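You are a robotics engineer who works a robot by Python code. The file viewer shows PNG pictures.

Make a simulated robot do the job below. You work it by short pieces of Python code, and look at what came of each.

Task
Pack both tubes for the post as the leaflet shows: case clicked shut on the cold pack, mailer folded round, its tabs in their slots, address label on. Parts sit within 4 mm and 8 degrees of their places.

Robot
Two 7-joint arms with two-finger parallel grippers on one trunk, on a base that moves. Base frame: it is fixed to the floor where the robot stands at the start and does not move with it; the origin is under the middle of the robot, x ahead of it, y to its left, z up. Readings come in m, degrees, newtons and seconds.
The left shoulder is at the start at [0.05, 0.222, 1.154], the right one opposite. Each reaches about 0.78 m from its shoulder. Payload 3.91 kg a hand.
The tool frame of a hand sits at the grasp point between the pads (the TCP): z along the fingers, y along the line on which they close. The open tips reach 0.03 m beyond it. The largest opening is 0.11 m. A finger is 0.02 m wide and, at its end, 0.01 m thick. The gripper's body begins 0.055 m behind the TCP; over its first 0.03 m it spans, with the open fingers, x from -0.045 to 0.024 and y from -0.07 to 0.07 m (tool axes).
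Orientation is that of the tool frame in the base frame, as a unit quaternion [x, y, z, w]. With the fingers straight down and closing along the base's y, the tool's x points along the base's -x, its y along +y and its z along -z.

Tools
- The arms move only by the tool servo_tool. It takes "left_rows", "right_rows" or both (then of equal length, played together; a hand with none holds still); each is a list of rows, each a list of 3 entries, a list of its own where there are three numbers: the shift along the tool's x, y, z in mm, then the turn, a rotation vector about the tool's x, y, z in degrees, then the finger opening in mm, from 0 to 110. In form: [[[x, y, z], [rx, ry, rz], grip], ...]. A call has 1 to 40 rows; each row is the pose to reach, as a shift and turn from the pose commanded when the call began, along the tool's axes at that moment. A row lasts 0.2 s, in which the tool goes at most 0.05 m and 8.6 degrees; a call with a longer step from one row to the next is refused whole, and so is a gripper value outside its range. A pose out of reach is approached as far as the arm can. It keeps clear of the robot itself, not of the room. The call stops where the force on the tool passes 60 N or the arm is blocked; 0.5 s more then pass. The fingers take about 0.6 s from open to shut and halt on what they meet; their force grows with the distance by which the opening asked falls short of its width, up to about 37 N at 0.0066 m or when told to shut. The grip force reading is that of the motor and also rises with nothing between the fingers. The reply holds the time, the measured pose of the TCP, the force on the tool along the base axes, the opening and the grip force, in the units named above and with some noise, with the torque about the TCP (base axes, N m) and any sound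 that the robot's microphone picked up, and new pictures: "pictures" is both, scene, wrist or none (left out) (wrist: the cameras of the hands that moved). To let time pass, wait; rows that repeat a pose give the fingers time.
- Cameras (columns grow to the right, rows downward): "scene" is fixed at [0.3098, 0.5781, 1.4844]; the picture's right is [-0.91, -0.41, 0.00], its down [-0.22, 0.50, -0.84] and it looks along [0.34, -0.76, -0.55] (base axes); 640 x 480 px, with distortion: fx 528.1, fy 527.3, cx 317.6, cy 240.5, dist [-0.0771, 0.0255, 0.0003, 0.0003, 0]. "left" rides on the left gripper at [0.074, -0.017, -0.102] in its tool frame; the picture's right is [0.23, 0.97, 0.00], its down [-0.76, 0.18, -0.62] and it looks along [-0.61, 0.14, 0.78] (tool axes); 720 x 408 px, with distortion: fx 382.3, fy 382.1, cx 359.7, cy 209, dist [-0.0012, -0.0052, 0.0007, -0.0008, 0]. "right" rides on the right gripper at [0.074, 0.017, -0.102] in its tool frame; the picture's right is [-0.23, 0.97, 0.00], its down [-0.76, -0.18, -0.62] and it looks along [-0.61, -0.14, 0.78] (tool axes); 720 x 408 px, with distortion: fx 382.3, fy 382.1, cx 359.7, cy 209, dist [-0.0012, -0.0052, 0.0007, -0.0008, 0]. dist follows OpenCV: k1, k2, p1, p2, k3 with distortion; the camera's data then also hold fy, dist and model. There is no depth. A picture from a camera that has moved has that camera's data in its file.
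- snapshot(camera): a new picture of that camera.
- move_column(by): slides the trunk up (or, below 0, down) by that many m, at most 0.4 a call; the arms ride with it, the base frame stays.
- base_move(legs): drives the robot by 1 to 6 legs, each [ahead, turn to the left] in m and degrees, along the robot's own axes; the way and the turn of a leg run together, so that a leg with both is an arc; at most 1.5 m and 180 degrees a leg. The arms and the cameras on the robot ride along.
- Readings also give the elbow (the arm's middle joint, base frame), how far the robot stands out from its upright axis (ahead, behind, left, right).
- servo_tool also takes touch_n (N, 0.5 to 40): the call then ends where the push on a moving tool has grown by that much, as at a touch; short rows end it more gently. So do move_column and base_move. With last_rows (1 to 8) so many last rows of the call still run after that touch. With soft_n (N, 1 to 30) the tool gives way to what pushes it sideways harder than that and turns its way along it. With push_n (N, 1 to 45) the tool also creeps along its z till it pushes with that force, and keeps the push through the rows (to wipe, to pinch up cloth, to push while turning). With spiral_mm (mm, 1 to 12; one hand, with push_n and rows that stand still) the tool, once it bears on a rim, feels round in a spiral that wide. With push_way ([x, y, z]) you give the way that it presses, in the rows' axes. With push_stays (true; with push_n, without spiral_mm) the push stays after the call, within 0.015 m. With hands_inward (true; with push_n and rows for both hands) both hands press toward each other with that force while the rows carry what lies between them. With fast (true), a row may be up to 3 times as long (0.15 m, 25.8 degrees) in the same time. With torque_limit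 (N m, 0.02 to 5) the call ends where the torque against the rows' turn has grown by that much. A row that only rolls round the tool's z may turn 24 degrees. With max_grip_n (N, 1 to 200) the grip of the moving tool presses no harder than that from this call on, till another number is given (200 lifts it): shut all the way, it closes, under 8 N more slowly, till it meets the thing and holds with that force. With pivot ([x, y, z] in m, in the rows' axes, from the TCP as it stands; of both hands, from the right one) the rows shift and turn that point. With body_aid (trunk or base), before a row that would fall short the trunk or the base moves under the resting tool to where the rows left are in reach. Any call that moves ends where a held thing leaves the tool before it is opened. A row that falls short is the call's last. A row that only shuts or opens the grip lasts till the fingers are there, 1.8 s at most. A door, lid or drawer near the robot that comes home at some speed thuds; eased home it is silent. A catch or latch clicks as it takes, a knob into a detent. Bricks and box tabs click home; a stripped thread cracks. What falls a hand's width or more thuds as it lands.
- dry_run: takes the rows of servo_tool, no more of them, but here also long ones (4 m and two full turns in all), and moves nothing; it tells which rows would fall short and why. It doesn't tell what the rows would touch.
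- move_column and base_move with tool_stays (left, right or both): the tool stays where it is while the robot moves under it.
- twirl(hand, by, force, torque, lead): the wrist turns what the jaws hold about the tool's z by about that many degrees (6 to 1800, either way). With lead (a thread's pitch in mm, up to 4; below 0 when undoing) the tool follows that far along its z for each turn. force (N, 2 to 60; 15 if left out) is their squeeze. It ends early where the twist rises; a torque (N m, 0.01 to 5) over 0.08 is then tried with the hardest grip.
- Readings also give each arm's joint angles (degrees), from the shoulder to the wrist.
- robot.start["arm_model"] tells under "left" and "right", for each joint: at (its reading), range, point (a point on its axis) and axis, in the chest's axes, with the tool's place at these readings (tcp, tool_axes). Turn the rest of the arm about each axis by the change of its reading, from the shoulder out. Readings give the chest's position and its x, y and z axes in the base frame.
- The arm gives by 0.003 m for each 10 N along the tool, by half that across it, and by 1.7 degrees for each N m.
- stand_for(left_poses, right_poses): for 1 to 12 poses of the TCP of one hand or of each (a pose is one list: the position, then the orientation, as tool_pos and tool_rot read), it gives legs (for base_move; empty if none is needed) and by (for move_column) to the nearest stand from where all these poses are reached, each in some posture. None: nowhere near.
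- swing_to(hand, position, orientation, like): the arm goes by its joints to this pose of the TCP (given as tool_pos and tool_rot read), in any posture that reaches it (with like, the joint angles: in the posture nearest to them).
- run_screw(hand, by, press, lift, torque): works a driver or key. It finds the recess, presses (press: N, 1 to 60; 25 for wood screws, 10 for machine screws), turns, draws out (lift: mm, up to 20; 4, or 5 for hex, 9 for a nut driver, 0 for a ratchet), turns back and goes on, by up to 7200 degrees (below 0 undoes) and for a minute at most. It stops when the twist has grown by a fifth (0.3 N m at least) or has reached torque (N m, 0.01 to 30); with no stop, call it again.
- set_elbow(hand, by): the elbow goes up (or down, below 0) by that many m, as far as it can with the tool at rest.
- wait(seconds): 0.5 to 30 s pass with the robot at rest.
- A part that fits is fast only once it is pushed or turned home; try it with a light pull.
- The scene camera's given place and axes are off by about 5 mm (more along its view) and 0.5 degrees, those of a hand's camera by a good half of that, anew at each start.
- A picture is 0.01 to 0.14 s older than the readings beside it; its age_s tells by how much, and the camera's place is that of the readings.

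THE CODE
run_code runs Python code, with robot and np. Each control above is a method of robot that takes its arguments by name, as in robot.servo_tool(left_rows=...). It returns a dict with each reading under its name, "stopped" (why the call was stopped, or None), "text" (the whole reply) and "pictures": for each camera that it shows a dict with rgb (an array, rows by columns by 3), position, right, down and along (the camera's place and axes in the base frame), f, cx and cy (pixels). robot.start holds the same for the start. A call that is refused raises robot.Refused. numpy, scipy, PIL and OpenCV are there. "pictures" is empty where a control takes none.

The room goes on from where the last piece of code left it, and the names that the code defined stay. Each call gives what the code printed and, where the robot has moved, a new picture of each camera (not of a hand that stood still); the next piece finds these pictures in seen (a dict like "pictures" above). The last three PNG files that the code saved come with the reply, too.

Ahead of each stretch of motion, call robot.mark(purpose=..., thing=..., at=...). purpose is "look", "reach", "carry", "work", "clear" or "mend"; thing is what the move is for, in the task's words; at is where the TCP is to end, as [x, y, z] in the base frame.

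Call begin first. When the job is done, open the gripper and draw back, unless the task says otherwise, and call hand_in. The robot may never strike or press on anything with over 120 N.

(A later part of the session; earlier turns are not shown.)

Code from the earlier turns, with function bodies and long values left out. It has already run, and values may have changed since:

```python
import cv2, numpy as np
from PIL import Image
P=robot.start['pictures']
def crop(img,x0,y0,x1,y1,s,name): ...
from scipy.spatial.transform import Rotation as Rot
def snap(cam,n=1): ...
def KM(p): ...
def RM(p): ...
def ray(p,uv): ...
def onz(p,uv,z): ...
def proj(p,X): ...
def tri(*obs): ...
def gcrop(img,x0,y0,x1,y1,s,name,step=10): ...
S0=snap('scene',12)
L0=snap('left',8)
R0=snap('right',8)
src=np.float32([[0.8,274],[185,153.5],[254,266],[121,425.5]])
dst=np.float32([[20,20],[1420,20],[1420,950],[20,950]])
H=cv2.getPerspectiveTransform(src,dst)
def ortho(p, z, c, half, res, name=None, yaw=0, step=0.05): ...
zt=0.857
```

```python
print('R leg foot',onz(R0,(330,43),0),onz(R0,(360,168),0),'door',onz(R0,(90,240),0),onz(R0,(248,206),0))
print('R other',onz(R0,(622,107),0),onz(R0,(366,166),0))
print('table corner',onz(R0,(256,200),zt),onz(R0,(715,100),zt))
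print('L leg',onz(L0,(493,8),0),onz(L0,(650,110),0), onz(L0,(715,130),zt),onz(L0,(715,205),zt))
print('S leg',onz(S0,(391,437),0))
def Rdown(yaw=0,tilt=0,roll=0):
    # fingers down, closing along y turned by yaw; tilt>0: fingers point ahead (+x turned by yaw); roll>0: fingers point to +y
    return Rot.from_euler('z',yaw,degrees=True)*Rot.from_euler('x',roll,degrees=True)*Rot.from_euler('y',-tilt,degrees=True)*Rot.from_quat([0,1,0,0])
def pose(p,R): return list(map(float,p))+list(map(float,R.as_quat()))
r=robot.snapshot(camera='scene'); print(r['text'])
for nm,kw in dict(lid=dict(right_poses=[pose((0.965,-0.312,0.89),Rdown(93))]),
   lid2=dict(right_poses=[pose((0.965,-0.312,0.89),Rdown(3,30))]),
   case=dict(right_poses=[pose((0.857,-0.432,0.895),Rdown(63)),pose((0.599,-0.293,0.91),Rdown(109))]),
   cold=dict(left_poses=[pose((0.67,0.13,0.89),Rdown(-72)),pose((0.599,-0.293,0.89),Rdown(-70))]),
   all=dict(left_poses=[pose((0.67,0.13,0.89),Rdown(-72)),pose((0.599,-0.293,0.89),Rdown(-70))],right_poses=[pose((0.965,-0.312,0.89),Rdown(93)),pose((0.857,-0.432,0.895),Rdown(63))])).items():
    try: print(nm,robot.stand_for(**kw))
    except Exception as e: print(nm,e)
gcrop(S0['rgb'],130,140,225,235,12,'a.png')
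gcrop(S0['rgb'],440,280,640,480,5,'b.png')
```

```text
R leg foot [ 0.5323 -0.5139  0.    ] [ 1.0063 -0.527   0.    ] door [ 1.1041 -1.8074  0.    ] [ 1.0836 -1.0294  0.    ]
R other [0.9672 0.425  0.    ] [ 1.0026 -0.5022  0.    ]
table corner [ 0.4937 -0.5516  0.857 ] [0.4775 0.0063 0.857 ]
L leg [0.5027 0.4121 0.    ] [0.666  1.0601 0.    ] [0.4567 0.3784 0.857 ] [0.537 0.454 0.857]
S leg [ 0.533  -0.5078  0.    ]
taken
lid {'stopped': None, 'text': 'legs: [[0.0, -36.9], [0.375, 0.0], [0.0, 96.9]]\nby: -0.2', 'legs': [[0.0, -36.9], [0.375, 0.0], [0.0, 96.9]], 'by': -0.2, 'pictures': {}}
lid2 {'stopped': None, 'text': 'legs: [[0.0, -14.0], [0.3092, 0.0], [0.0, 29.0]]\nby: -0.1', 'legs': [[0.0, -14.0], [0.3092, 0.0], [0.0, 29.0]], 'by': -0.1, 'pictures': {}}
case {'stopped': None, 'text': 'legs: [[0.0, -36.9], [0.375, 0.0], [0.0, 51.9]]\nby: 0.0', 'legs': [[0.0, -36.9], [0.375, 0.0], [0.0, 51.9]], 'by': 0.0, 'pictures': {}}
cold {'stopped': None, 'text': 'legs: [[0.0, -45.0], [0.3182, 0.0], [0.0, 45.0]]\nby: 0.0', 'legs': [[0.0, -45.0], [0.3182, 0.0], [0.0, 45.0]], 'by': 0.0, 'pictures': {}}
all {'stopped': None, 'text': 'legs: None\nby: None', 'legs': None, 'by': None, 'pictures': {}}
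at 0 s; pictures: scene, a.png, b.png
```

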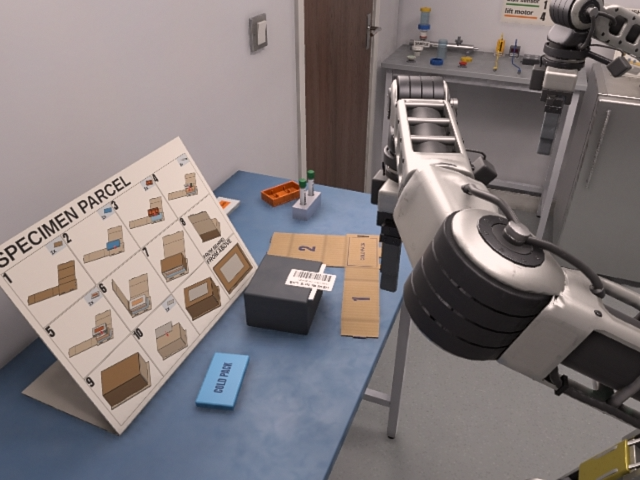

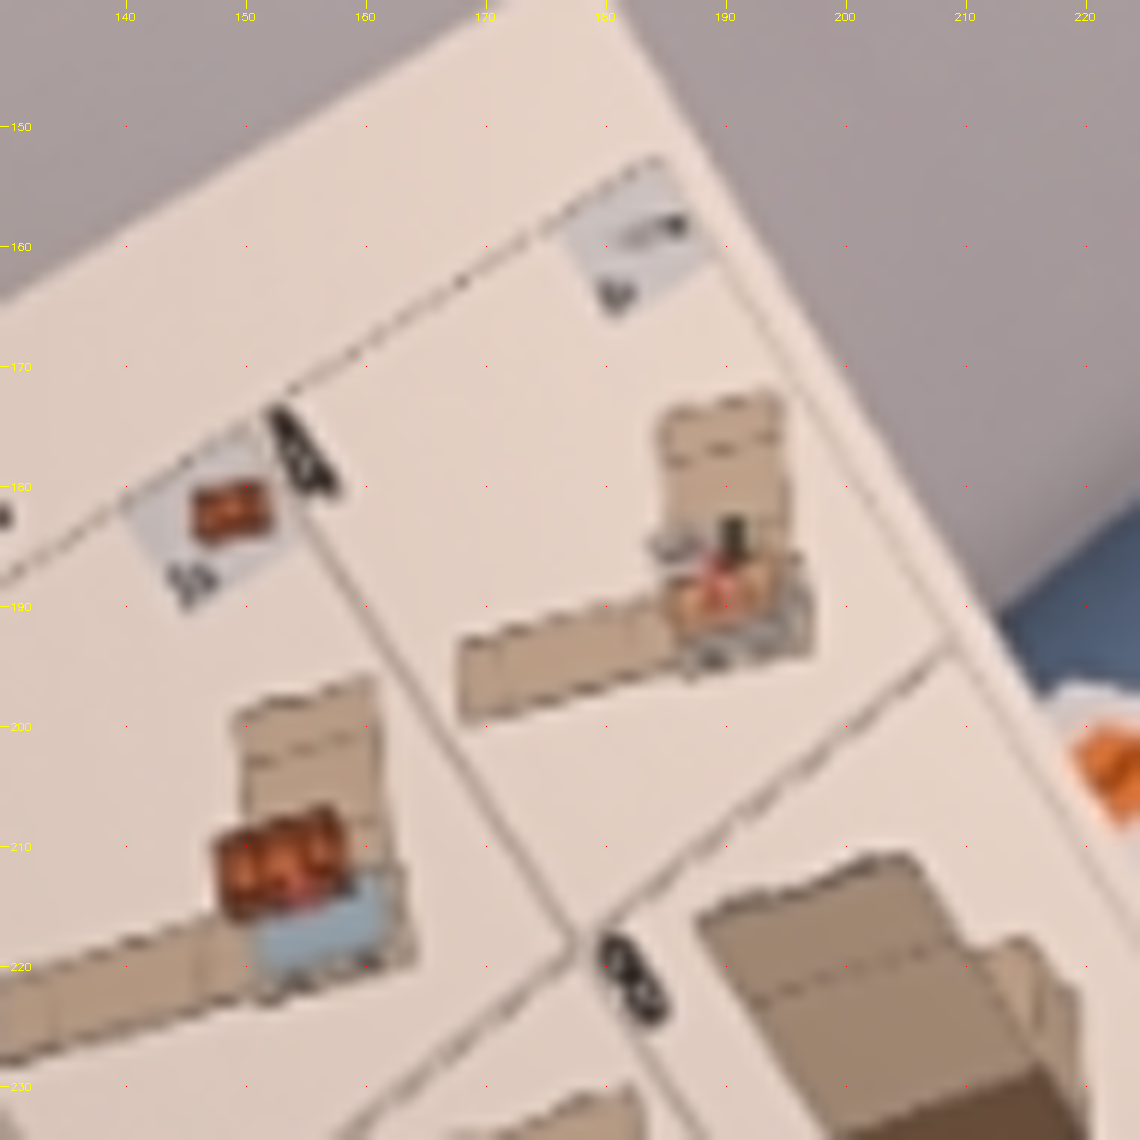

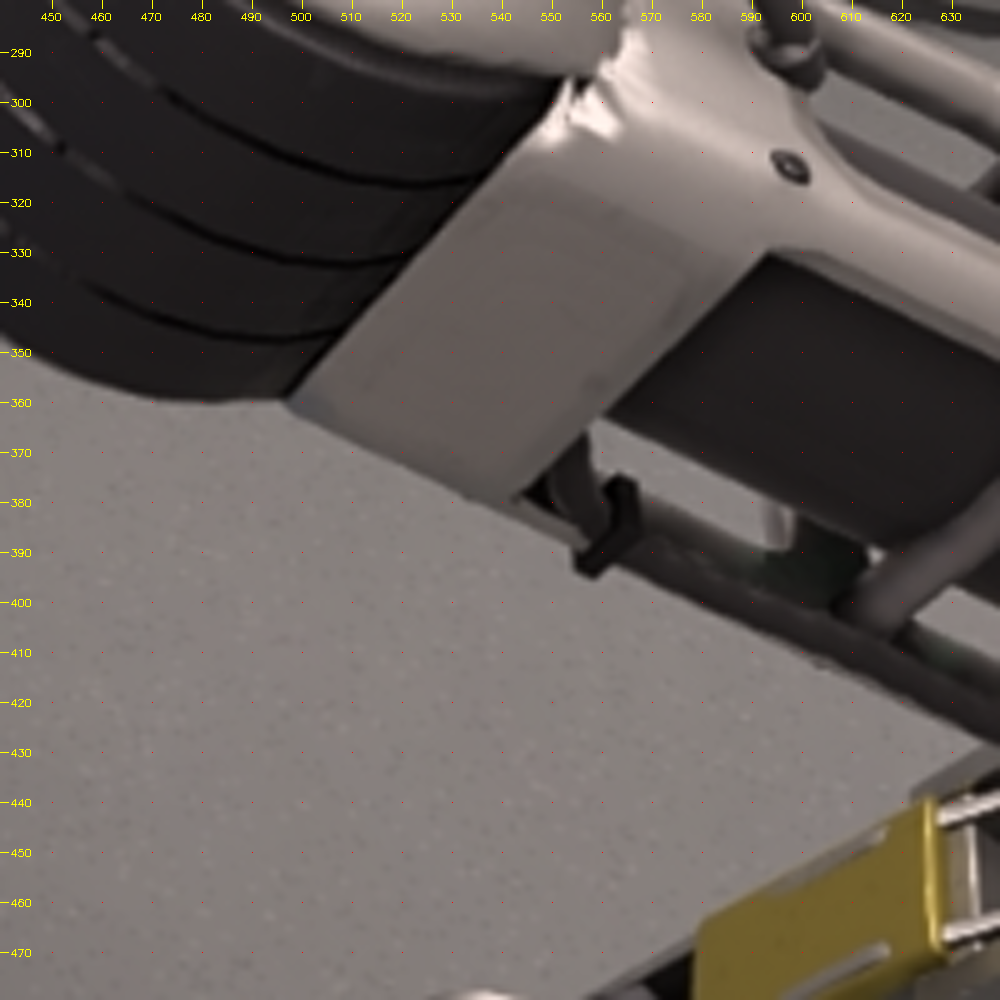

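```python
for z in [0,0.15,0.3,0.6,0.9,1.1]: print(z,onz(S0,(580,463),z),onz(S0,(626,439),z),onz(S0,(537,478),z))
AM=robot.start['arm_model']
def rotm(ax,a):
    x,y,z=ax;K=np.array([[0,-z,y],[z,0,-x],[-y,x,0]]);return np.eye(3)+np.sin(a)*K+(1-np.cos(a))*K@K
def fk(hand,q):
    m=AM[hand];R=np.eye(3);t=np.zeros(3);pts=[];axs=[]
    for i in range(7):
        p=np.array(m['point'][i]);a=np.array(m['axis'][i]);a=a/np.linalg.norm(a)
        pts.append(R@p+t);axs.append(R@a)
        Ri=rotm(a,np.radians(q[i]-m['at'][i]));t=R@(p-Ri@p)+t;R=R@Ri
    return R@np.array(m['tcp'])+t,R@np.array(m['tool_axes']).T,np.array(pts),np.array(axs)
def ik(hand,p,R,stand,q0,it=120):
    # stand=(x,y,heading,chest z)
    Rb=rotm((0,0,1),np.radians(stand[2]));pl=Rb.T@(np.array(p)-[stand[0],stand[1],stand[3]]);Rl=Rb.T@R.as_matrix()
    rg=np.array(AM[hand]['range']);q=np.array(q0,float);mid=rg.mean(1);hw=(rg[:,1]-rg[:,0])/2
    for k in range(it):
        t,Rt,pts,axs=fk(hand,q)
        e=np.r_[pl-t,0.25*Rot.from_matrix(Rl@Rt.T).as_rotvec()]
        J=np.r_[np.cross(axs,t-pts).T,0.25*axs.T]
        Ji=J.T@np.linalg.inv(J@J.T+1e-4*np.eye(6))
        n=(q-mid)/hw
        dq=Ji@e+((np.eye(7)-Ji@J)@(-0.15*n**7) if k<it-20 else 0)
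        dq=dq*min(1,0.25/np.abs(dq).max())
        q=np.clip(q+np.degrees(dq),rg[:,0]+1,rg[:,1]-1)
    t,Rt,pts,axs=fk(hand,q)
    err=np.linalg.norm(np.r_[pl-t,0.25*Rot.from_matrix(Rl@Rt.T).as_rotvec()])
    return q,err,Rb@pts[3]+[stand[0],stand[1],stand[3]]
def endof(legs):
    x=y=h=0
    for d,a in legs:
        a=np.radians(a); c=d if abs(a)<1e-6 else d*np.sin(a/2)/(a/2)
        x+=c*np.cos(h+a/2);y+=c*np.sin(h+a/2);h+=a
    return np.array([x,y,np.degrees(h)])
def probe(x,y,h):
    Rb=Rot.from_euler('z',h,degrees=True);o=np.array([x,y,0])
    Ls=[];Rs=[]
    for a,d in [(-25,0.5),(20,0.5),(70,0.5)]:
        v=np.array([0.05+d*np.cos(np.radians(a)),0.222+d*np.sin(np.radians(a)),1.0])
        Ls.append(pose(Rb.apply(v)+o,Rdown(h-20)));Rs.append(pose(Rb.apply(v*[1,-1,1])+o,Rdown(h+20)))
    r=robot.stand_for(left_poses=Ls,right_poses=Rs)
    return None if r['legs'] is None else (endof(r['legs']),r['by'])
for s in [(0.15,-0.3,15),(0.3,-0.3,30),(0.38,-0.38,30),(0.45,0,0),(0.6,0,0),(0.4,-0.5,0)]:
    print(s,probe(*s))
```

```text
0 [-0.0508 -0.6514  0.    ] [-0.1914 -0.8076  0.    ] [ 0.0715 -0.5432  0.    ]
0.15 [-0.0144 -0.5272  0.15  ] [-0.1407 -0.6676  0.15  ] [ 0.0956 -0.4299  0.15  ]
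0.3 [ 0.0221 -0.4029  0.3   ] [-0.0901 -0.5276  0.3   ] [ 0.1197 -0.3166  0.3   ]
0.6 [ 0.0949 -0.1544  0.6   ] [ 0.0112 -0.2475  0.6   ] [ 0.1678 -0.09    0.6   ]
0.9 [0.1678 0.094  0.9   ] [0.1125 0.0325 0.9   ] [0.216  0.1367 0.9   ]
1.1 [0.2164 0.2597 1.1   ] [0.18   0.2192 1.1   ] [0.2481 0.2877 1.1   ]
(0.15, -0.3, 15) (array([ 0.2999, -0.2252,  0.    ]), -0.1)
(0.3, -0.3, 30) None
(0.38, -0.38, 30) None
(0.45, 0, 0) None
(0.6, 0, 0) None
(0.4, -0.5, 0) None
at 0 s; pictures: scene
```

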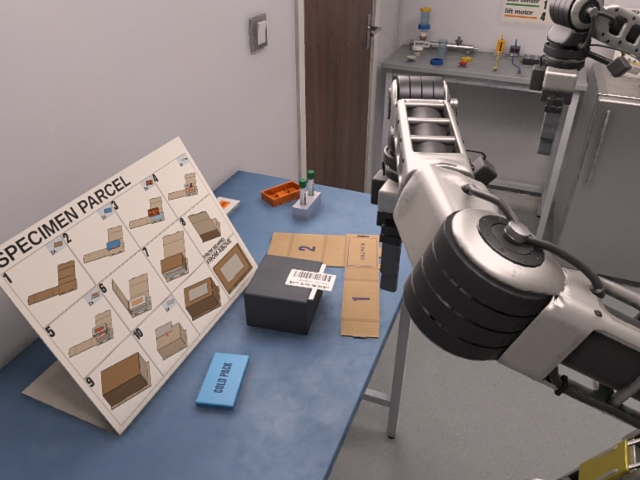

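```python
for p,yaw in [((-1.0,0,1.0),180),((0,-1.2,1.0),-90),((1.0,0,1.0),0),((1.1,0,1.0),0),((1.2,0,1.0),0),((1.0,-0.8,1.0),0)]:
    r=robot.stand_for(right_poses=[pose(p,Rdown(yaw))]); print(p,None if r['legs'] is None else (endof(r['legs']),r['by']))
ST=dict(robot.start)
def cur(hand): return np.array(ST[hand+'_tool_pos']),Rot.from_quat(ST[hand+'_tool_rot'])
def row(hand,p,R,g,base=None):
    p0,R0_=base or cur(hand)
    return [list(map(float,R0_.inv().apply(np.array(p)-p0)*1000)),list(map(float,(R0_.inv()*R).as_rotvec(degrees=True))),float(g)]
for d in [0.18,0.22,0.26,0.5,0.53,0.56,0.58]:
    p=(0.047+d,-0.222,0.89)
    r=robot.dry_run(right_rows=[row('right',p,Rdown(70),80)])
    q,e,el=ik('right',p,Rdown(70),(0,0,0,1.154),ST['right_joint angles'])
    print(d,r['text'],q.round(),round(e,4),el)
```

```text
(-1.0, 0, 1.0) (array([ -0.5251,   0.1496, -15.    ]), 0.0)
(0, -1.2, 1.0) (array([ 0.   , -0.525,  0.   ]), 0.0)
(1.0, 0, 1.0) (array([ 0.2999, -0.2252, 90.    ]), 0.0)
(1.1, 0, 1.0) None
(1.2, 0, 1.0) None
(1.0, -0.8, 1.0) (array([ 0.6755, -0.8996,  0.    ]), 0.0)
0.18 right hand would fall short: row 1 (row 1: joint 4 at its end (1 is at the shoulder); short by 0.135 m and 29.0 degrees; the last pose is in reach with the trunk moved by -0.25 m; with body_aid the robot looks for a place from which the rows are in reach) [ -47.  136.   17.  143. -109.   45. -156.] 0.0603 [ 0.2216 -0.4253  1.2893]
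0.22 every row is in reach [ -49.  137.   22.  142. -100.   45. -165.] 0.0 [ 0.229  -0.4216  1.2851]
0.26 right hand would fall short: row 1 (row 1: joint 7 at its end (1 is at the shoulder); short by 0.04 m and 10.0 degrees; another posture of the arm reaches the last pose; with body_aid the robot looks for a place from which the rows are in reach) [ -51.  137.   26.  134.  -92.   46. -171.] 0.0141 [ 0.2368 -0.4173  1.2807]
0.5 right hand would fall short: row 1 (row 1: joint 1, 7 at its end (1 is at the shoulder); short by 0.194 m and 34.0 degrees; another posture of the arm reaches the last pose; with body_aid the robot looks for a place from which the rows are in reach) [ -65.  144.   61.   76.  -70.   67. -171.] 0.2582 [ 0.2815 -0.3832  1.2514]
0.53 right hand would fall short: row 1 (row 1: joint 1, 7 at its end (1 is at the shoulder); short by 0.212 m and 36.0 degrees; another posture of the arm reaches the last pose; with body_aid the robot looks for a place from which the rows are in reach) [ -65.  146.   65.   67.  -68.   70. -171.] 0.3 [ 0.2864 -0.3736  1.255 ]
0.56 right hand would fall short: row 1 (row 1: joint 1, 7 at its end (1 is at the shoulder); short by 0.232 m and 37.0 degrees; another posture of the arm reaches the last pose; with body_aid the robot looks for a place from which the rows are in reach) [ -65.  146.   70.   58.  -66.   74. -171.] 0.3533 [ 0.286  -0.3731  1.2565]
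0.58 right hand would fall short: row 1 (row 1: joint 1, 7 at its end (1 is at the shoulder); short by 0.247 m and 38.0 degrees; another posture of the arm reaches the last pose; with body_aid the robot looks for a place from which the rows are in reach) [ -65.  146.   73.   52.  -65.   77. -171.] 0.3911 [ 0.2858 -0.3728  1.2576]
at 0 s; pictures: scene
```

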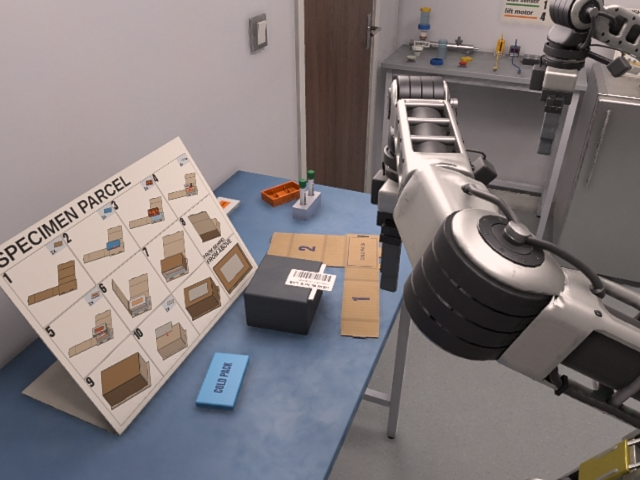

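```python
from scipy.spatial.transform import Slerp
def chain(hand,stand,poses,q0=None,verbose=True):
    q=np.array(q0 if q0 is not None else ST[hand+'_joint angles'],float)
    t,Rt,_,_=fk(hand,q);Rb=rotm((0,0,1),np.radians(stand[2]))
    p0=Rb@t+[stand[0],stand[1],stand[3]];Ra=Rot.from_matrix(Rb@Rt)
    for nm,p,R in poses:
        p=np.array(p,float);sl=Slerp([0,1],Rot.concatenate([Ra,R]));me=0
        for s in np.linspace(0,1,6)[1:]:
            q,e,el=ik(hand,p0+(p-p0)*s,sl(s),stand,q,it=40);me=max(me,e)
        if verbose: print('  ',hand,nm,q.round(),'err %.3f max %.3f'%(e,me),el.round(2))
        p0,Ra=p,R
    return q
for st in [(0.27,-0.22,10,1.154),(0.27,-0.22,10,1.23)]:
    print(st)
    chain('left',st,[('above',(0.67,0.13,1.0),Rdown(107)),('cold',(0.67,0.13,0.89),Rdown(107)),('up',(0.65,0.1,1.0),Rdown(107)),('put',(0.6,-0.293,0.89),Rdown(110))])
    q=chain('right',st,[('above',(0.857,-0.432,1.0),Rdown(-117)),('case',(0.857,-0.432,0.895),Rdown(-117)),('over',(0.6,-0.293,1.0),Rdown(-70)),('put',(0.6,-0.293,0.91),Rdown(-70))])
    for y in [0,-30,-60]:
        chain('right',st,[('tube%d'%y,(0.76,-0.374,0.94),Rdown(y,45)),('up',(0.76,-0.374,1.0),Rdown(y,45)),('lay',(0.605,-0.31,0.9),Rdown(-70,-45))],q)
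    chain('right',st,[('tube180',(0.76,-0.374,0.94),Rdown(-180,-45)),('lay',(0.605,-0.31,0.9),Rdown(-250,45))],q)
```

```text
(0.27, -0.22, 10, 1.154)
   left above [ 106.   55. -105.   99.  -81.   87.  -40.] err 0.000 max 0.000 [0.42 0.27 1.2 ]
   left cold [ 85.  55. -98.  98. -94.  79. -40.] err 0.000 max 0.000 [0.42 0.27 1.14]
   left up [102.  56. -98. 107. -83.  90. -33.] err 0.000 max 0.000 [0.42 0.27 1.19]
   left put [  87.  -10. -101.   89.  -93.   79.   20.] err 0.000 max 0.000 [ 0.58 -0.01  1.13]
   right above [-60. 144.  41.  71. -55.  72. -34.] err 0.000 max 0.000 [ 0.61 -0.55  1.27]
   right case [-65. 146.  32.  70. -51.  57. -36.] err 0.042 max 0.042 [ 0.62 -0.54  1.25]
   right over [-50. 143.  56. 131. -70.  65. -20.] err 0.000 max 0.000 [ 0.58 -0.56  1.3 ]
   right put [-65. 146.  51. 130. -89.  58. -11.] err 0.002 max 0.002 [ 0.62 -0.54  1.25]
   right tube0 [ -56.  137.   31.  130. -147.   59.  -61.] err 0.000 max 0.001 [ 0.59 -0.59  1.26]
   right up [ -46.  133.   34.  132. -134.   59.  -72.] err 0.000 max 0.000 [ 0.56 -0.61  1.29]
   right lay [ -60.  128.   25.  123.  -23.   27. -100.] err 0.000 max 0.000 [ 0.57 -0.63  1.23]
   right tube-30 [ -65.  146.   44.  121. -126.   81.  -45.] err 0.008 max 0.011 [ 0.62 -0.54  1.25]
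   right up [ -56.  145.   46.  124. -117.   82.  -51.] err 0.000 max 0.000 [ 0.6  -0.55  1.29]
   right lay [ -60.  127.   25.  123.  -23.   27. -100.] err 0.000 max 0.000 [ 0.57 -0.63  1.23]
   right tube-60 [ -65.  146.   51.  107. -106.   94.  -30.] err 0.076 max 0.076 [ 0.62 -0.54  1.25]
   right up [ -65.  146.   59.  108. -104.  102.  -37.] err 0.037 max 0.067 [ 0.62 -0.54  1.25]
   right lay [-60. 127.  25. 123. -24.  27. -99.] err 0.000 max 0.002 [ 0.57 -0.63  1.23]
   right tube180 [ -57.  136.   32.  130. -147.   60.  118.] err 0.000 max 0.000 [ 0.59 -0.59  1.26]
   right lay [-59. 128.  24. 123. -21.  27.  79.] err 0.000 max 0.000 [ 0.57 -0.63  1.24]
(0.27, -0.22, 10, 1.23)
   left above [  94.   55. -102.   99.  -89.   80.  -40.] err 0.000 max 0.000 [0.42 0.27 1.24]
   left cold [  73.   52.  -95.   92. -101.   72.  -41.] err 0.000 max 0.000 [0.43 0.26 1.17]
   left up [ 87.  56. -93. 106. -94.  85. -32.] err 0.000 max 0.000 [0.42 0.27 1.22]
   left put [  73.  -10. -102.   84. -106.   79.   17.] err 0.000 max 0.000 [ 0.56 -0.01  1.14]
   right above [-65. 146.  35.  71. -53.  61. -35.] err 0.014 max 0.014 [ 0.62 -0.54  1.32]
   right case [-65. 146.  26.  68. -45.  46. -39.] err 0.126 max 0.126 [ 0.62 -0.55  1.32]
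   right over [-62. 146.  51. 131. -86.  59. -12.] err 0.001 max 0.055 [ 0.61 -0.54  1.34]
   right put [ -65.  146.   41.  126. -102.   47.   -3.] err 0.078 max 0.078 [ 0.62 -0.54  1.32]
   right tube0 [ -65.  146.   24.  123. -160.   58.  -43.] err 0.024 max 0.025 [ 0.62 -0.55  1.32]
   right up [ -59.  138.   30.  129. -150.   59.  -58.] err 0.000 max 0.004 [ 0.59 -0.58  1.33]
   right lay [ -65.  138.   20.  115.    9.   21. -136.] err 0.059 max 0.059 [ 0.6  -0.58  1.31]
   right tube-30 [ -65.  146.   36.  117. -134.   76.  -33.] err 0.095 max 0.095 [ 0.62 -0.54  1.32]
   right up [ -65.  146.   42.  121. -128.   80.  -42.] err 0.025 max 0.081 [ 0.62 -0.54  1.32]
   right lay [ -65.  138.   20.  115.    8.   21. -135.] err 0.060 max 0.060 [ 0.6  -0.59  1.31]
   right tube-60 [ -65.  146.   43.  105. -109.   85.  -22.] err 0.142 max 0.142 [ 0.62 -0.54  1.32]
   right up [ -65.  146.   49.  107. -107.   92.  -28.] err 0.089 max 0.131 [ 0.62 -0.54  1.33]
   right lay [ -65.  138.   20.  115.    8.   21. -135.] err 0.060 max 0.060 [ 0.6  -0.59  1.31]
   right tube180 [ -65.  146.   24.  123. -160.   58.  137.] err 0.024 max 0.024 [ 0.62 -0.55  1.32]
   right lay [-65. 139.  19. 115.  12.  21.  42.] err 0.057 max 0.057 [ 0.6  -0.58  1.31]
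at 0 s; pictures: none, as the robot has not moved
```

```python
for st in [(0.27,-0.22,10,1.154)]:
    q,e,el=ik('right',(0.85,-0.43,1.05),Rdown(-117),st,[100,45,-100,80,-70,80,-30],200);print(q.round(),e,el)
    qa=np.array(ST['right_joint angles'])
    for s in np.linspace(0,1,6): print(fk('right',qa+(q-qa)*s)[0]+[0,0,1.154])
    q=chain('right',st,[('case',(0.857,-0.432,0.895),Rdown(-117)),('over',(0.6,-0.293,1.0),Rdown(-70)),('put',(0.6,-0.293,0.91),Rdown(-70))],q)
    for y in [0,-30,-60]:
        chain('right',st,[('tube%d'%y,(0.76,-0.374,0.94),Rdown(y,45)),('up',(0.76,-0.374,1.0),Rdown(y,45)),('lay',(0.605,-0.31,0.9),Rdown(-70,-45))],q)
    chain('right',st,[('tube180',(0.76,-0.374,0.94),Rdown(-180,-45)),('lay',(0.605,-0.31,0.9),Rdown(-250,45))],q)
    chain('right',(0.3,-0.215,28,1.154),[('lid',(0.965,-0.312,0.89),Rdown(-87))],q)
from scipy.optimize import least_squares
f=lambda v:endof([[0.06,v[0]],[v[1],0],[0.07,10-v[0]]])[:2]-[0.273,-0.22]
v=least_squares(f,[-45,0.2]).x;print(v)
```

```text
[ 109.   44. -105.   71.  -77.   93.  -27.] 2.4260456315665147e-16 [ 0.6054 -0.5821  1.2218]
[ 0.2937 -0.3612  1.1646]
[ 0.3204 -0.401   1.1203]
[ 0.3686 -0.3919  1.065 ]
[ 0.4278 -0.3451  1.0263]
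[ 0.483  -0.3019  1.0163]
[ 0.5347 -0.3075  1.05  ]
   right case [ 87.  44. -98.  70. -89.  79. -27.] err 0.000 max 0.000 [ 0.62 -0.58  1.14]
   right over [105.  44. -97. 131. -80.  85. -14.] err 0.000 max 0.000 [ 0.61 -0.58  1.21]
   right put [  91.   43. -103.  130.  -98.   80.  -12.] err 0.000 max 0.000 [ 0.62 -0.58  1.15]
   right tube0 [  89.   60. -108.  130. -149.   74.  -86.] err 0.000 max 0.000 [ 0.56 -0.65  1.15]
   right up [  93.   62.  -98.  132. -138.   80.  -94.] err 0.000 max 0.000 [ 0.56 -0.65  1.16]
   right lay [ 63.  70. -85. 123. -68.  51. -65.] err 0.000 max 0.000 [ 0.51 -0.68  1.1 ]
   right tube-30 [ 101.   41. -119.  121. -133.   92.  -54.] err 0.000 max 0.000 [ 0.62 -0.57  1.19]
   right up [ 110.   43. -117.  124. -124.   94.  -58.] err 0.000 max 0.000 [ 0.61 -0.58  1.22]
   right lay [ 67.  70. -89. 123. -67.  50. -65.] err 0.000 max 0.000 [ 0.51 -0.68  1.11]
   right tube-60 [ 105.   28. -124.  106. -109.   98.  -32.] err 0.000 max 0.000 [ 0.64 -0.51  1.21]
   right up [ 115.   28. -124.  108. -102.   99.  -36.] err 0.000 max 0.000 [ 0.63 -0.51  1.26]
   right lay [ 68.  70. -91. 123. -67.  49. -65.] err 0.000 max 0.000 [ 0.51 -0.68  1.11]
   right tube180 [  74.   61.  -91.  130. -150.   78.   87.] err 0.000 max 0.000 [ 0.55 -0.65  1.11]
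   right lay [ 58.  70. -79. 123. -70.  53. 116.] err 0.000 max 0.000 [ 0.51 -0.68  1.09]
   right lid [ 83.  49. -94.  60. -89.  80. -54.] err 0.000 max 0.000 [ 0.73 -0.48  1.13]
[-48.1037   0.2343]
at 0 s; pictures: none, as the robot has not moved
```

```python
def upd(r,show=True):
    for k,x in r.items():
        if k not in('pictures','text'): ST[k]=x
    if show: print(r['text'])
    return r
robot.mark(purpose='reach',thing='cold pack',at=[0.70,-0.135,1.10])
r=upd(robot.base_move(legs=[[0.06,-48.1],[0.234,0],[0.07,58.1]]))
```

```text
t: 6.7
left_tool_pos: [0.702, -0.1202, 1.1025]
left_tool_rot: [-0.093, 0.996, 0.0, 0.001]
left_wrist_force: [0.4, -0.7, -0.7]
left_wrist_torque: [0.02, 0.02, -0.01]
left_opening: 0.1101
left_finger_force: 0.0
left_joint angles: [111.1, 13.2, -92.4, 82.6, -69.9, 95.0, -110.1]
left_elbow: [0.5367, 0.1136, 1.2599]
right_tool_pos: [0.6261, -0.5132, 1.1646]
right_tool_rot: [-0.093, 0.996, -0.001, 0.0]
right_wrist_force: [0.5, -0.4, 0.5]
right_wrist_torque: [0.0, 0.02, 0.01]
right_opening: 0.1103
right_finger_force: 0.1
right_joint angles: [-1.6, 105.7, 34.2, 115.9, -60.0, 110.4, -143.6]
right_elbow: [0.4311, -0.6928, 1.2443]
trunk travel left (down, up): [-0.396, 0.086]
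robot x, y, heading: [0.2699, -0.2144, 10.7]
stands out: [0.486, 0.293, 0.329, 0.575]
chest position: [0.2715, -0.2115, 1.1541]
chest axes: [[0.9825, 0.1861, 0.0], [-0.1861, 0.9825, -0.0001], [0.0, 0.0001, 1.0]]
at 7 s; pictures: scene, right, left
```

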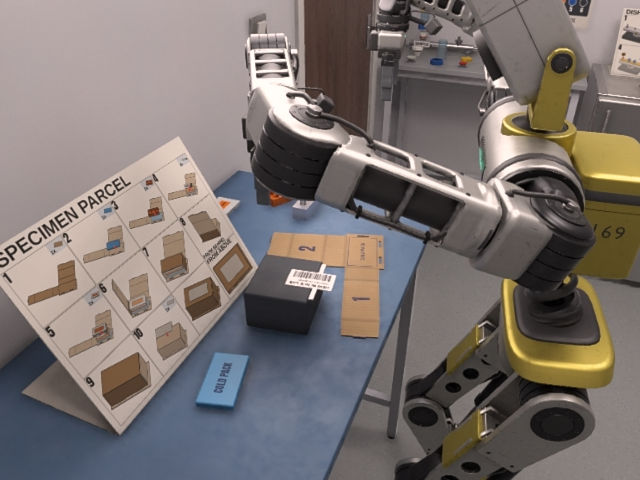

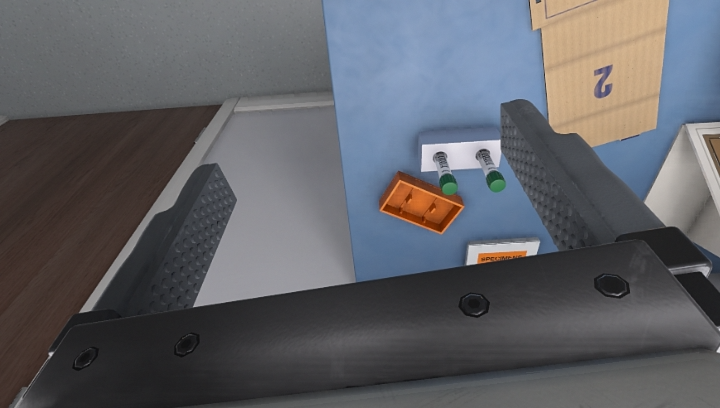

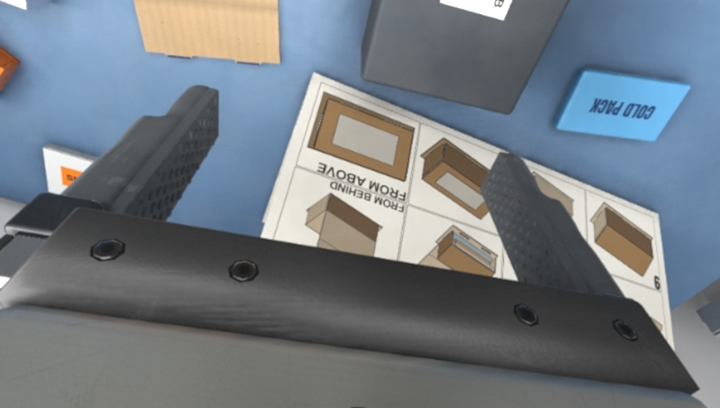

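```python
S1=snap('scene',12);L1=snap('left',8);R1=snap('right',8)
gcrop(R1['rgb'],370,120,550,275,7,'a.png')
gcrop(L1['rgb'],120,0,440,260,4,'b.png',20)
gcrop(L1['rgb'],420,0,720,160,4,'c.png',20)
print(L1['position'],R1['position'])
print([robot.snapshot(camera='left')['pictures']['left']['position'] for i in range(4)])
```

```text
[ 0.6329 -0.1525  1.2042] [ 0.5517 -0.5102  1.2663]
[array([ 0.6329, -0.1525,  1.2042]), array([ 0.6329, -0.1525,  1.2042]), array([ 0.6329, -0.1525,  1.2042]), array([ 0.6329, -0.1525,  1.2042])]
at 7 s; pictures: a.png, b.png, c.png
```

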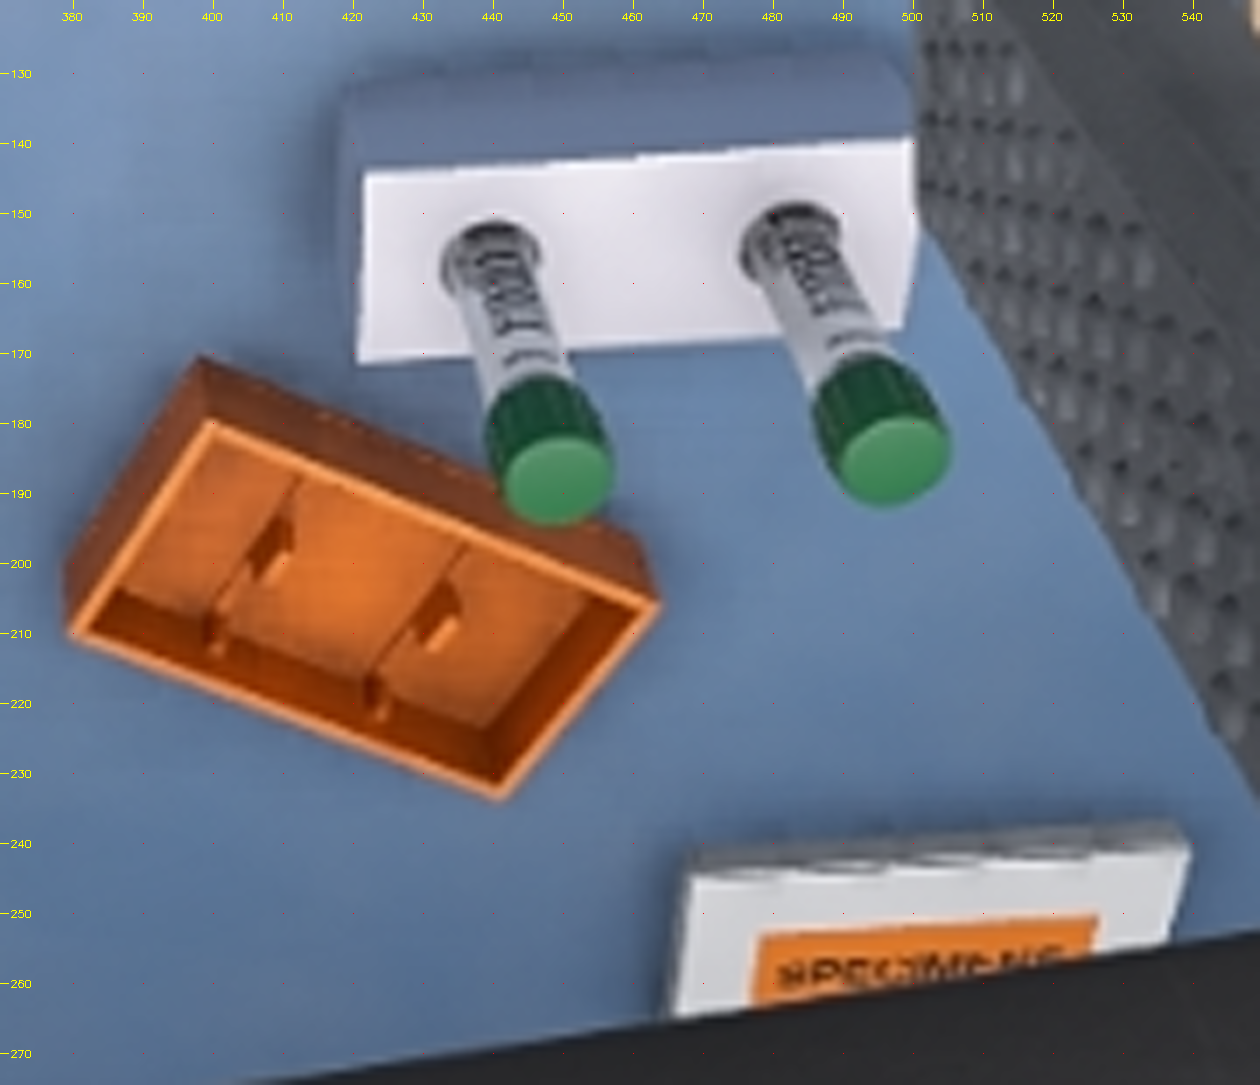

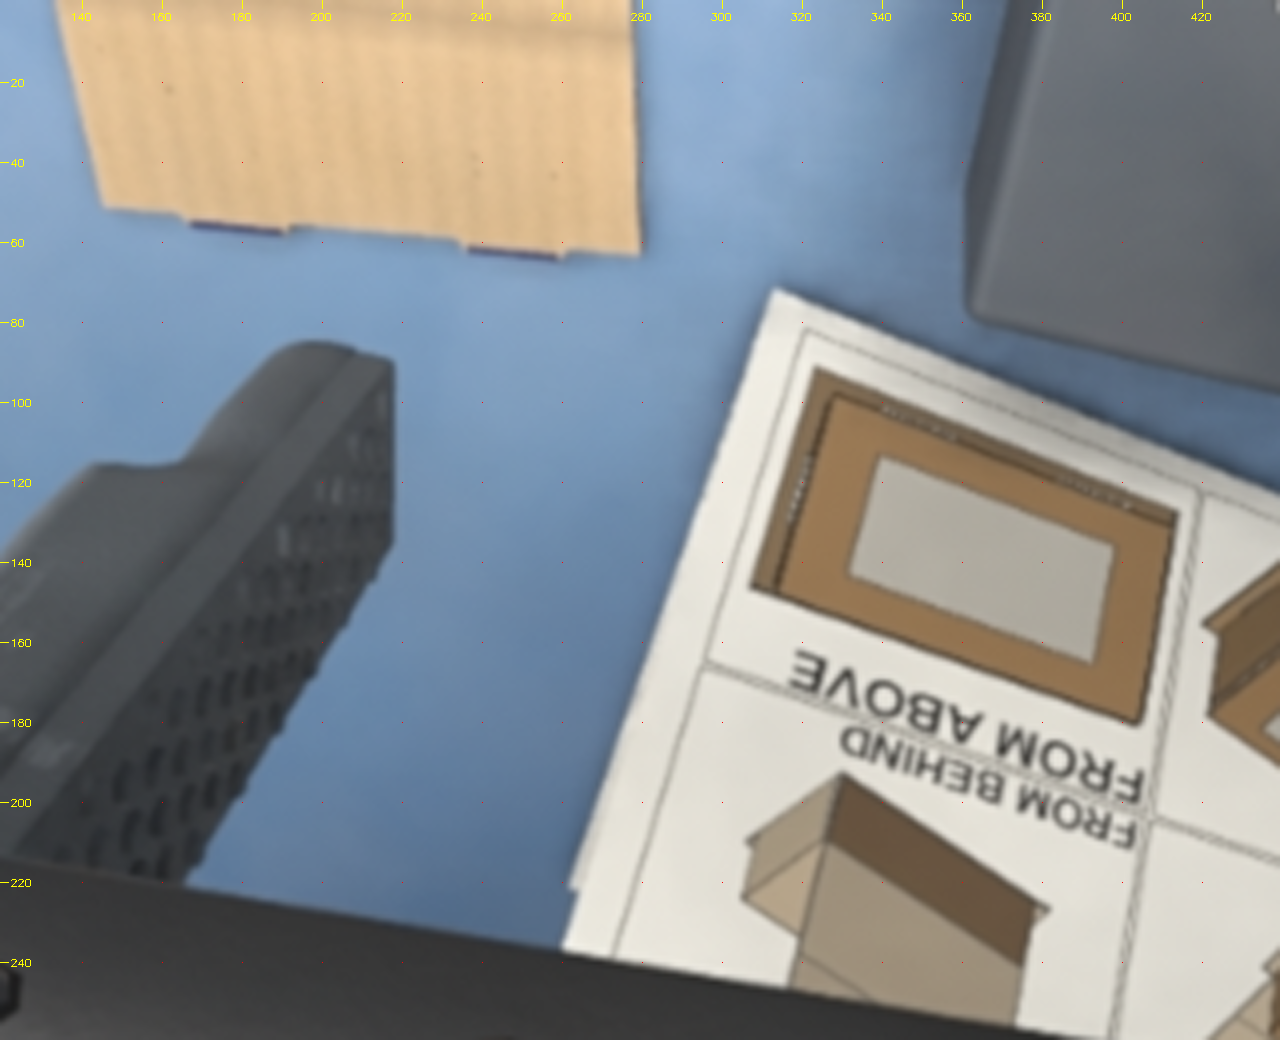

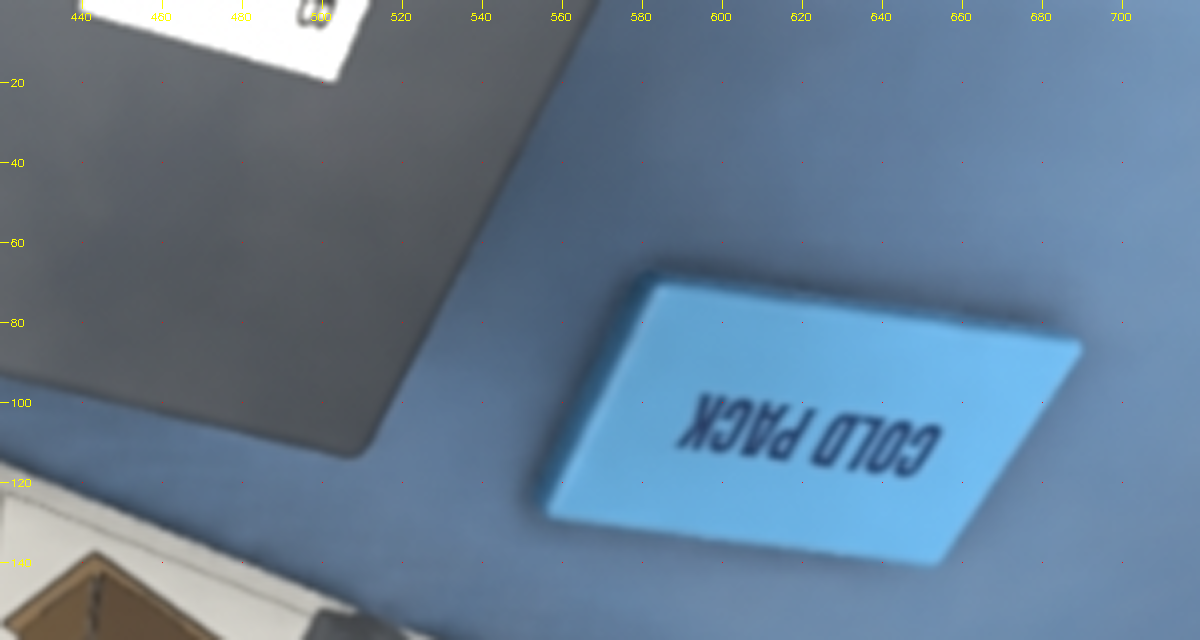

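```python
VIEWS={'S0':('scene',S0),'L0':('left',L0),'R0':('right',R0),'L1':('left',L1),'R1':('right',R1)}
OBS={
'f1n':{'S0':(378,336.5),'L0':(275.7,52.3),'R0':(652,122)},
'f1f':{'S0':(340.5,334.5),'L0':(290.7,119.3),'R0':(658.3,162)},
'rnl':{'S0':(376.5,266),'L0':(56.5,77),'R0':(484,197.5)},
'rfl':{'S0':(347,265),'L0':(90.3,135.7),'R0':(499,226)},
'rnr':{'S0':(376,238),'R0':(412.5,228.5)},
'rfr':{'S0':(349.3,237),'R0':(431,254)},
'labnr':{'S0':(336,274.7),'L0':(200.3,177.3)},
'labnl':{'S0':(331,290.5),'L0':(252.7,179.3),'R0':(672.5,219)},
'labfl':{'S0':(284.5,283.7),'L1':(503.3,19.7)},
'cfr':{'S0':(214.5,352),'L1':(556,128)},
'cnr':{'S0':(248.5,355),'L0':(372.7,229.7),'L1':(583.3,70.3)},
'cnl':{'S0':(233,406),'L0':(459.5,225.7),'L1':(690.5,85.3)},
'cfl':{'S0':(195,402),'L0':(455.5,259.5),'L1':(654,140.7)},
'f2r':{'S0':(273.6,231.6),'L1':(145.5,51.3)},
'k1':{'S0':(260,191),'R1':(441.2,234.2)},
'k2':{'S0':(273,199.3),'R1':(464.2,205.8)},
'k4':{'S0':(292,179.7),'R1':(379,210.3)},
'rk1':{'S0':(291.7,206.3),'R1':(498.6,166.3)},
'rk3':{'S0':(320.7,191.5),'R1':(421.7,144.3)},
'capA':{'S0':(302.3,179.8),'R1':(497.3,185.4)},
'capB':{'S0':(310.5,171.1),'R1':(449.3,188.1)},
'lidnr':{'S0':(240,200),'R1':(468.5,244.7)},
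}
CAL={c:np.zeros(6) for c in['scene','left','right']}
def corr(p,cam,c=None):
    c=CAL[cam] if c is None else c
    R=RM(p);q=dict(p);q['position']=p['position']+R.T@c[:3]
    R2=(R.T@Rot.from_rotvec(c[3:]).as_matrix()).T
    q['right'],q['down'],q['along']=R2;return q
PRI={}
def BA(verbose=True):
    names=[n for n in OBS if len(OBS[n])>1 or n in PRI];cams=list(CAL);vs=list(VIEWS)
    X0=[tri(*[(VIEWS[v][1],uv) for v,uv in OBS[n].items()])[0] for n in names]
    ob=[(i,vs.index(v),cams.index(VIEWS[v][0]),cv2.undistortPoints(np.array([[uv]],float),KM(VIEWS[v][1]),np.array(VIEWS[v][1]['dist'],float))[0,0]) for i,n in enumerate(names) for v,uv in OBS[n].items()]
    I=np.array([o[0] for o in ob]);V=np.array([o[1] for o in ob]);C=np.array([o[2] for o in ob]);U=np.array([o[3] for o in ob])
    Rs=np.array([RM(VIEWS[v][1]) for v in vs]);Ps=np.array([VIEWS[v][1]['position'] for v in vs]);F=np.array([VIEWS[v][1]['f'] for v in vs])
    def res(x):
        c=x[:18].reshape(3,6);dv=x[18:18+3*len(vs)].reshape(-1,3);X=x[18+3*len(vs):].reshape(-1,3)
        Y=np.einsum('nij,nj->ni',Rs[V],X[I]-Ps[V]-dv[V])-c[C,:3]
        Y=Rot.from_rotvec(c[C,3:]).inv().apply(Y)
        e=(Y[:,:2]/Y[:,2:]-U)*F[V][:,None]/0.4
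        pr=(c/np.array([[.005,.005,.008,.009,.009,.009],[.003]*3+[.005]*3,[.003]*3+[.005]*3])).ravel()
        ex=[(X[names.index(n)][2]-z)/0.0005 for n,z in PRI.items()]
        return np.r_[e.ravel(),pr,dv.ravel()/0.0003,ex]
    s=least_squares(res,np.r_[np.zeros(18+3*len(vs)),np.ravel(X0)],loss='soft_l1',f_scale=2,x_scale=0.001)
    for i,c in enumerate(cams): CAL[c]=s.x[6*i:6*i+6]
    X=s.x[18+3*len(vs):].reshape(-1,3);e=s.fun[:2*len(ob)].reshape(-1,2)*0.4
    if verbose:
        for c in cams: print(c,(CAL[c][:3]*1000).round(1),np.degrees(CAL[c][3:]).round(2))
        for i,n in enumerate(names): print(n,X[i],np.abs(e[I==i]).max(1).round(1))
    return dict(zip(names,X))
PT=BA()
def plan(hand,wps,v=0.04,w=8.0,ease=True):
    # wps: list of (p,R,grip); returns world poses per row, corners rounded a little
    p0,Ra=cur(hand);g0=GR[hand]
    Pp=np.array([p0]+[np.array(x[0],float) for x in wps]);Rr=Rot.concatenate([Ra]+[x[1] for x in wps]);G=[g0]+[x[2] for x in wps]
    d=[max(np.linalg.norm(Pp[i+1]-Pp[i])/v,np.degrees((Rr[i].inv()*Rr[i+1]).magnitude())/w,0.05) for i in range(len(wps))]
    T=np.r_[0,np.cumsum(d)]
    return dict(P=Pp,R=Rr,G=G,T=T)
def sample(hand,pl,n):
    T=pl['T'];wt=np.ones(n)
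    if n>=4: wt[0]=0.6;wt[-1]=0.4
    ts=np.minimum(np.cumsum(wt)/wt.sum()*T[-1],T[-1]);sl=Slerp(T,pl['R'])
    return [row(hand,[np.interp(t,T,pl['P'][:,k]) for k in range(3)],sl(t),np.interp(t,T,pl['G'])) for t in ts]
GR={'left':110,'right':110}
def brief(r,hands):
    print('t',r.get('t'),'stopped:',r['stopped'])
    for h in hands:
        print(' ',h,'pos',r[h+'_tool_pos'],'rot',r[h+'_tool_rot'],'F',r[h+'_wrist_force'],'T',r[h+'_wrist_torque'],'open',r[h+'_opening'],'gf',r[h+'_finger_force'],'q',r[h+'_joint angles'])
    known=('t:','left_','right_','trunk','robot x','stands','chest')
    for l in r['text'].split('\n'):
        if not l.startswith(known) or 'mean' in l: print('  >',l)
def go(left=None,right=None,v=0.04,w=8.0,dry=False,hold=0,**kw):
    pls={h:plan(h,x,v,w) for h,x in(('left',left),('right',right)) if x}
    Tm=max(p['T'][-1] for p in pls.values());n=int(np.ceil(Tm))
    if n>=4: n=int(np.ceil(Tm+1))
    rows={h+'_rows':sample(h,p,n) for h,p in pls.items()}
    for k in rows: rows[k]+= [rows[k][-1]]*hold
    d=robot.dry_run(**rows)['text']
    if dry or 'every row is in reach' not in d:
        print('DRY',n,d);return None
    r=robot.servo_tool(**rows,**kw);upd(r,False)
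    for h,p in pls.items(): GR[h]=p['G'][-1]
    brief(r,pls);return r
def grip(hand,g,**kw):
    r=robot.servo_tool(**{hand+'_rows':[[[0,0,0],[0,0,0],g]]},**kw);upd(r,False);GR[hand]=g;brief(r,[hand]);return r
def mark(pu,th,at): robot.mark(purpose=pu,thing=th,at=[float(x) for x in at])
cc=np.mean([PT[k] for k in['cfr','cnr','cnl','cfl']],0);dv=PT['cnl']+PT['cfl']-PT['cnr']-PT['cfr'];cy=np.degrees(np.arctan2(dv[1],dv[0]));print(cc,cy)
mark('reach','cold pack',[cc[0],cc[1],0.945])
go(left=[([cc[0]-0.005,cc[1]-0.02,1.02],Rdown(cy-15),85),([cc[0],cc[1],0.945],Rdown(cy),80)])
```

```text
scene [-2.6  0.9 -1.1] [0.01 0.27 0.27]
left [-2.5  2.3 -0.6] [ 0.12  0.1  -0.07]
right [ 0.6 -3.2 -0.2] [ 0.09  0.03 -0.1 ]
f1n [ 0.4834 -0.0596  0.8601] [0.1 0.1 0. ]
f1f [ 0.5434 -0.0392  0.86  ] [0.1 0.1 0.2]
rnl [ 0.5504 -0.2515  0.8603] [0.1 0.2 0.1]
rfl [ 0.6065 -0.2326  0.8603] [0.4 0.2 0.2]
rnr [ 0.585  -0.3515  0.8591] [0.1 0.1]
rfr [ 0.6401 -0.3316  0.8601] [0.3 0.2]
labnr [ 0.5787 -0.1026  0.9322] [0.3 0.2]
labnl [ 0.5704 -0.0587  0.9324] [0.1 0.2 0.2]
labfl [ 0.65   -0.0441  0.9325] [0.3 0.1]
cfr [0.7117 0.0888 0.8673] [0.2 0.1]
cnr [0.6582 0.0723 0.8671] [0.2 0.4 0.2]
cnl [0.6281 0.1703 0.8677] [0.3 0.2 0.1]
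cfl [0.6822 0.1872 0.8677] [0.1 0.2 0.1]
f2r [ 0.8016 -0.284   0.8601] [0.4 0.1]
k1 [ 0.9054 -0.4128  0.8768] [0.1 0. ]
k2 [ 0.8566 -0.388   0.8771] [0.1 0.1]
k4 [ 0.8595 -0.4975  0.8779] [0.1 0. ]
rk1 [ 0.7918 -0.3589  0.8873] [0.1 0.1]
rk3 [ 0.759  -0.4498  0.8884] [0.1 0.1]
capA [ 0.7746 -0.3806  0.9489] [0.1 0.1]
capB [ 0.7761 -0.4285  0.949 ] [0.1 0.1]
lidnr [ 0.937  -0.3691  0.8664] [0.2 0.1]
[0.6701 0.1296 0.8675] 106.87012897393673
t 10.0 stopped: None
  left pos [0.6688, 0.1302, 0.9409] rot [0.804, -0.594, 0.001, 0.001] F [-0.4, 0.4, 0.1] T [-0.03, -0.04, -0.01] open 0.0797 gf 0.0 q [102.8, 52.7, -111.6, 99.9, -84.1, 77.6, -38.6]
  > left joints allow a turn about the tool's z of: [130.0, -210.0]
at 10 s; pictures: scene, left
```

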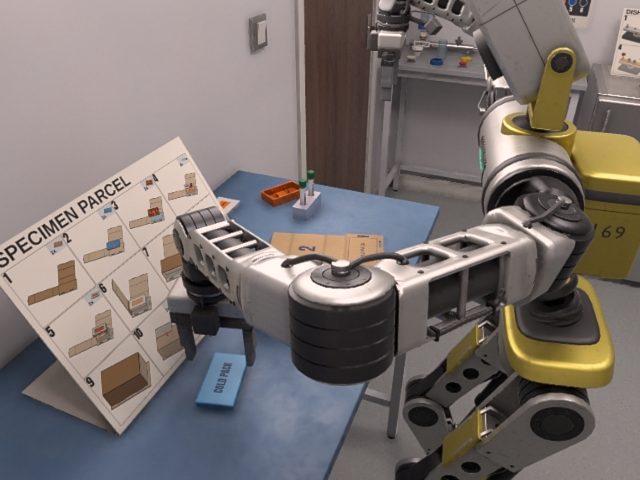

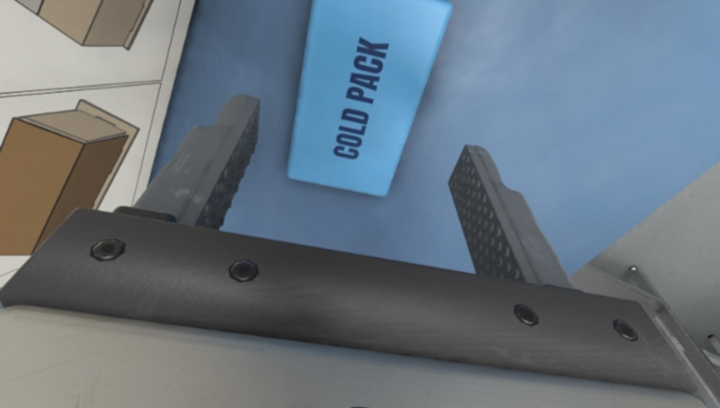

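```python
L2=snap('left',6)
def toolfromcam(p,hand):
    s=1 if hand=='left' else -1
    Rc=np.array([[s*0.2273,0.9738,0],[-0.762,s*0.1779,-0.6227],[-0.6064,s*0.1415,0.7825]]);u,_,vt=np.linalg.svd(Rc);Rc=u@vt
    Rt=RM(p).T@Rc
    return p['position']-Rt@np.array([0.074,-s*0.017,-0.102]),Rot.from_matrix(Rt)
print(toolfromcam(L2,'left')[0],toolfromcam(seen['left'],'left')[0],toolfromcam(L1,'left')[0],toolfromcam(L0,'left')[0],toolfromcam(P['left'],'left')[0])
print(toolfromcam(R1,'right')[0],toolfromcam(R0,'right')[0],toolfromcam(snap('right'),'right')[0])
print(ST['chest position'],ST['chest axes'],ST['right_tool_pos'])
def fkw(hand):
    t,Rt,_,_=fk(hand,ST[hand+'_joint angles']);A=np.array(ST['chest axes']).T;return A@t+ST['chest position']
print(fkw('left'),fkw('right'))
print(robot.snapshot(camera='left').keys())
print(proj(corr(L2,'left'),[PT[k] for k in['cfr','cnr','cnl','cfl']]))
gcrop(L2['rgb'],220,0,520,220,4,'a.png',20)
```

```text
[0.6682 0.1303 0.9415] [0.6682 0.1303 0.9415] [ 0.7026 -0.1219  1.1023] [0.4414 0.0079 1.1028] [0.4414 0.0079 1.1028]
[ 0.6277 -0.5132  1.1644] [ 0.2957 -0.3615  1.1657] [ 0.6278 -0.5132  1.1643]
[0.2699, -0.2121, 1.1556] [[0.9825, 0.1863, 0.0], [-0.1863, 0.9825, 0.0], [0.0, 0.0, 1.0]] [0.6263, -0.5132, 1.1645]
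[0.6676 0.13   0.9416] [ 0.6257 -0.5125  1.1656]
dict_keys(['stopped', 'text', 'taken', 'pictures'])
[[322.0982 -38.892 ]
 [455.6374  -2.2466]
 [387.8798 193.3728]
 [289.0597 174.8766]]
at 10 s; pictures: a.png
```

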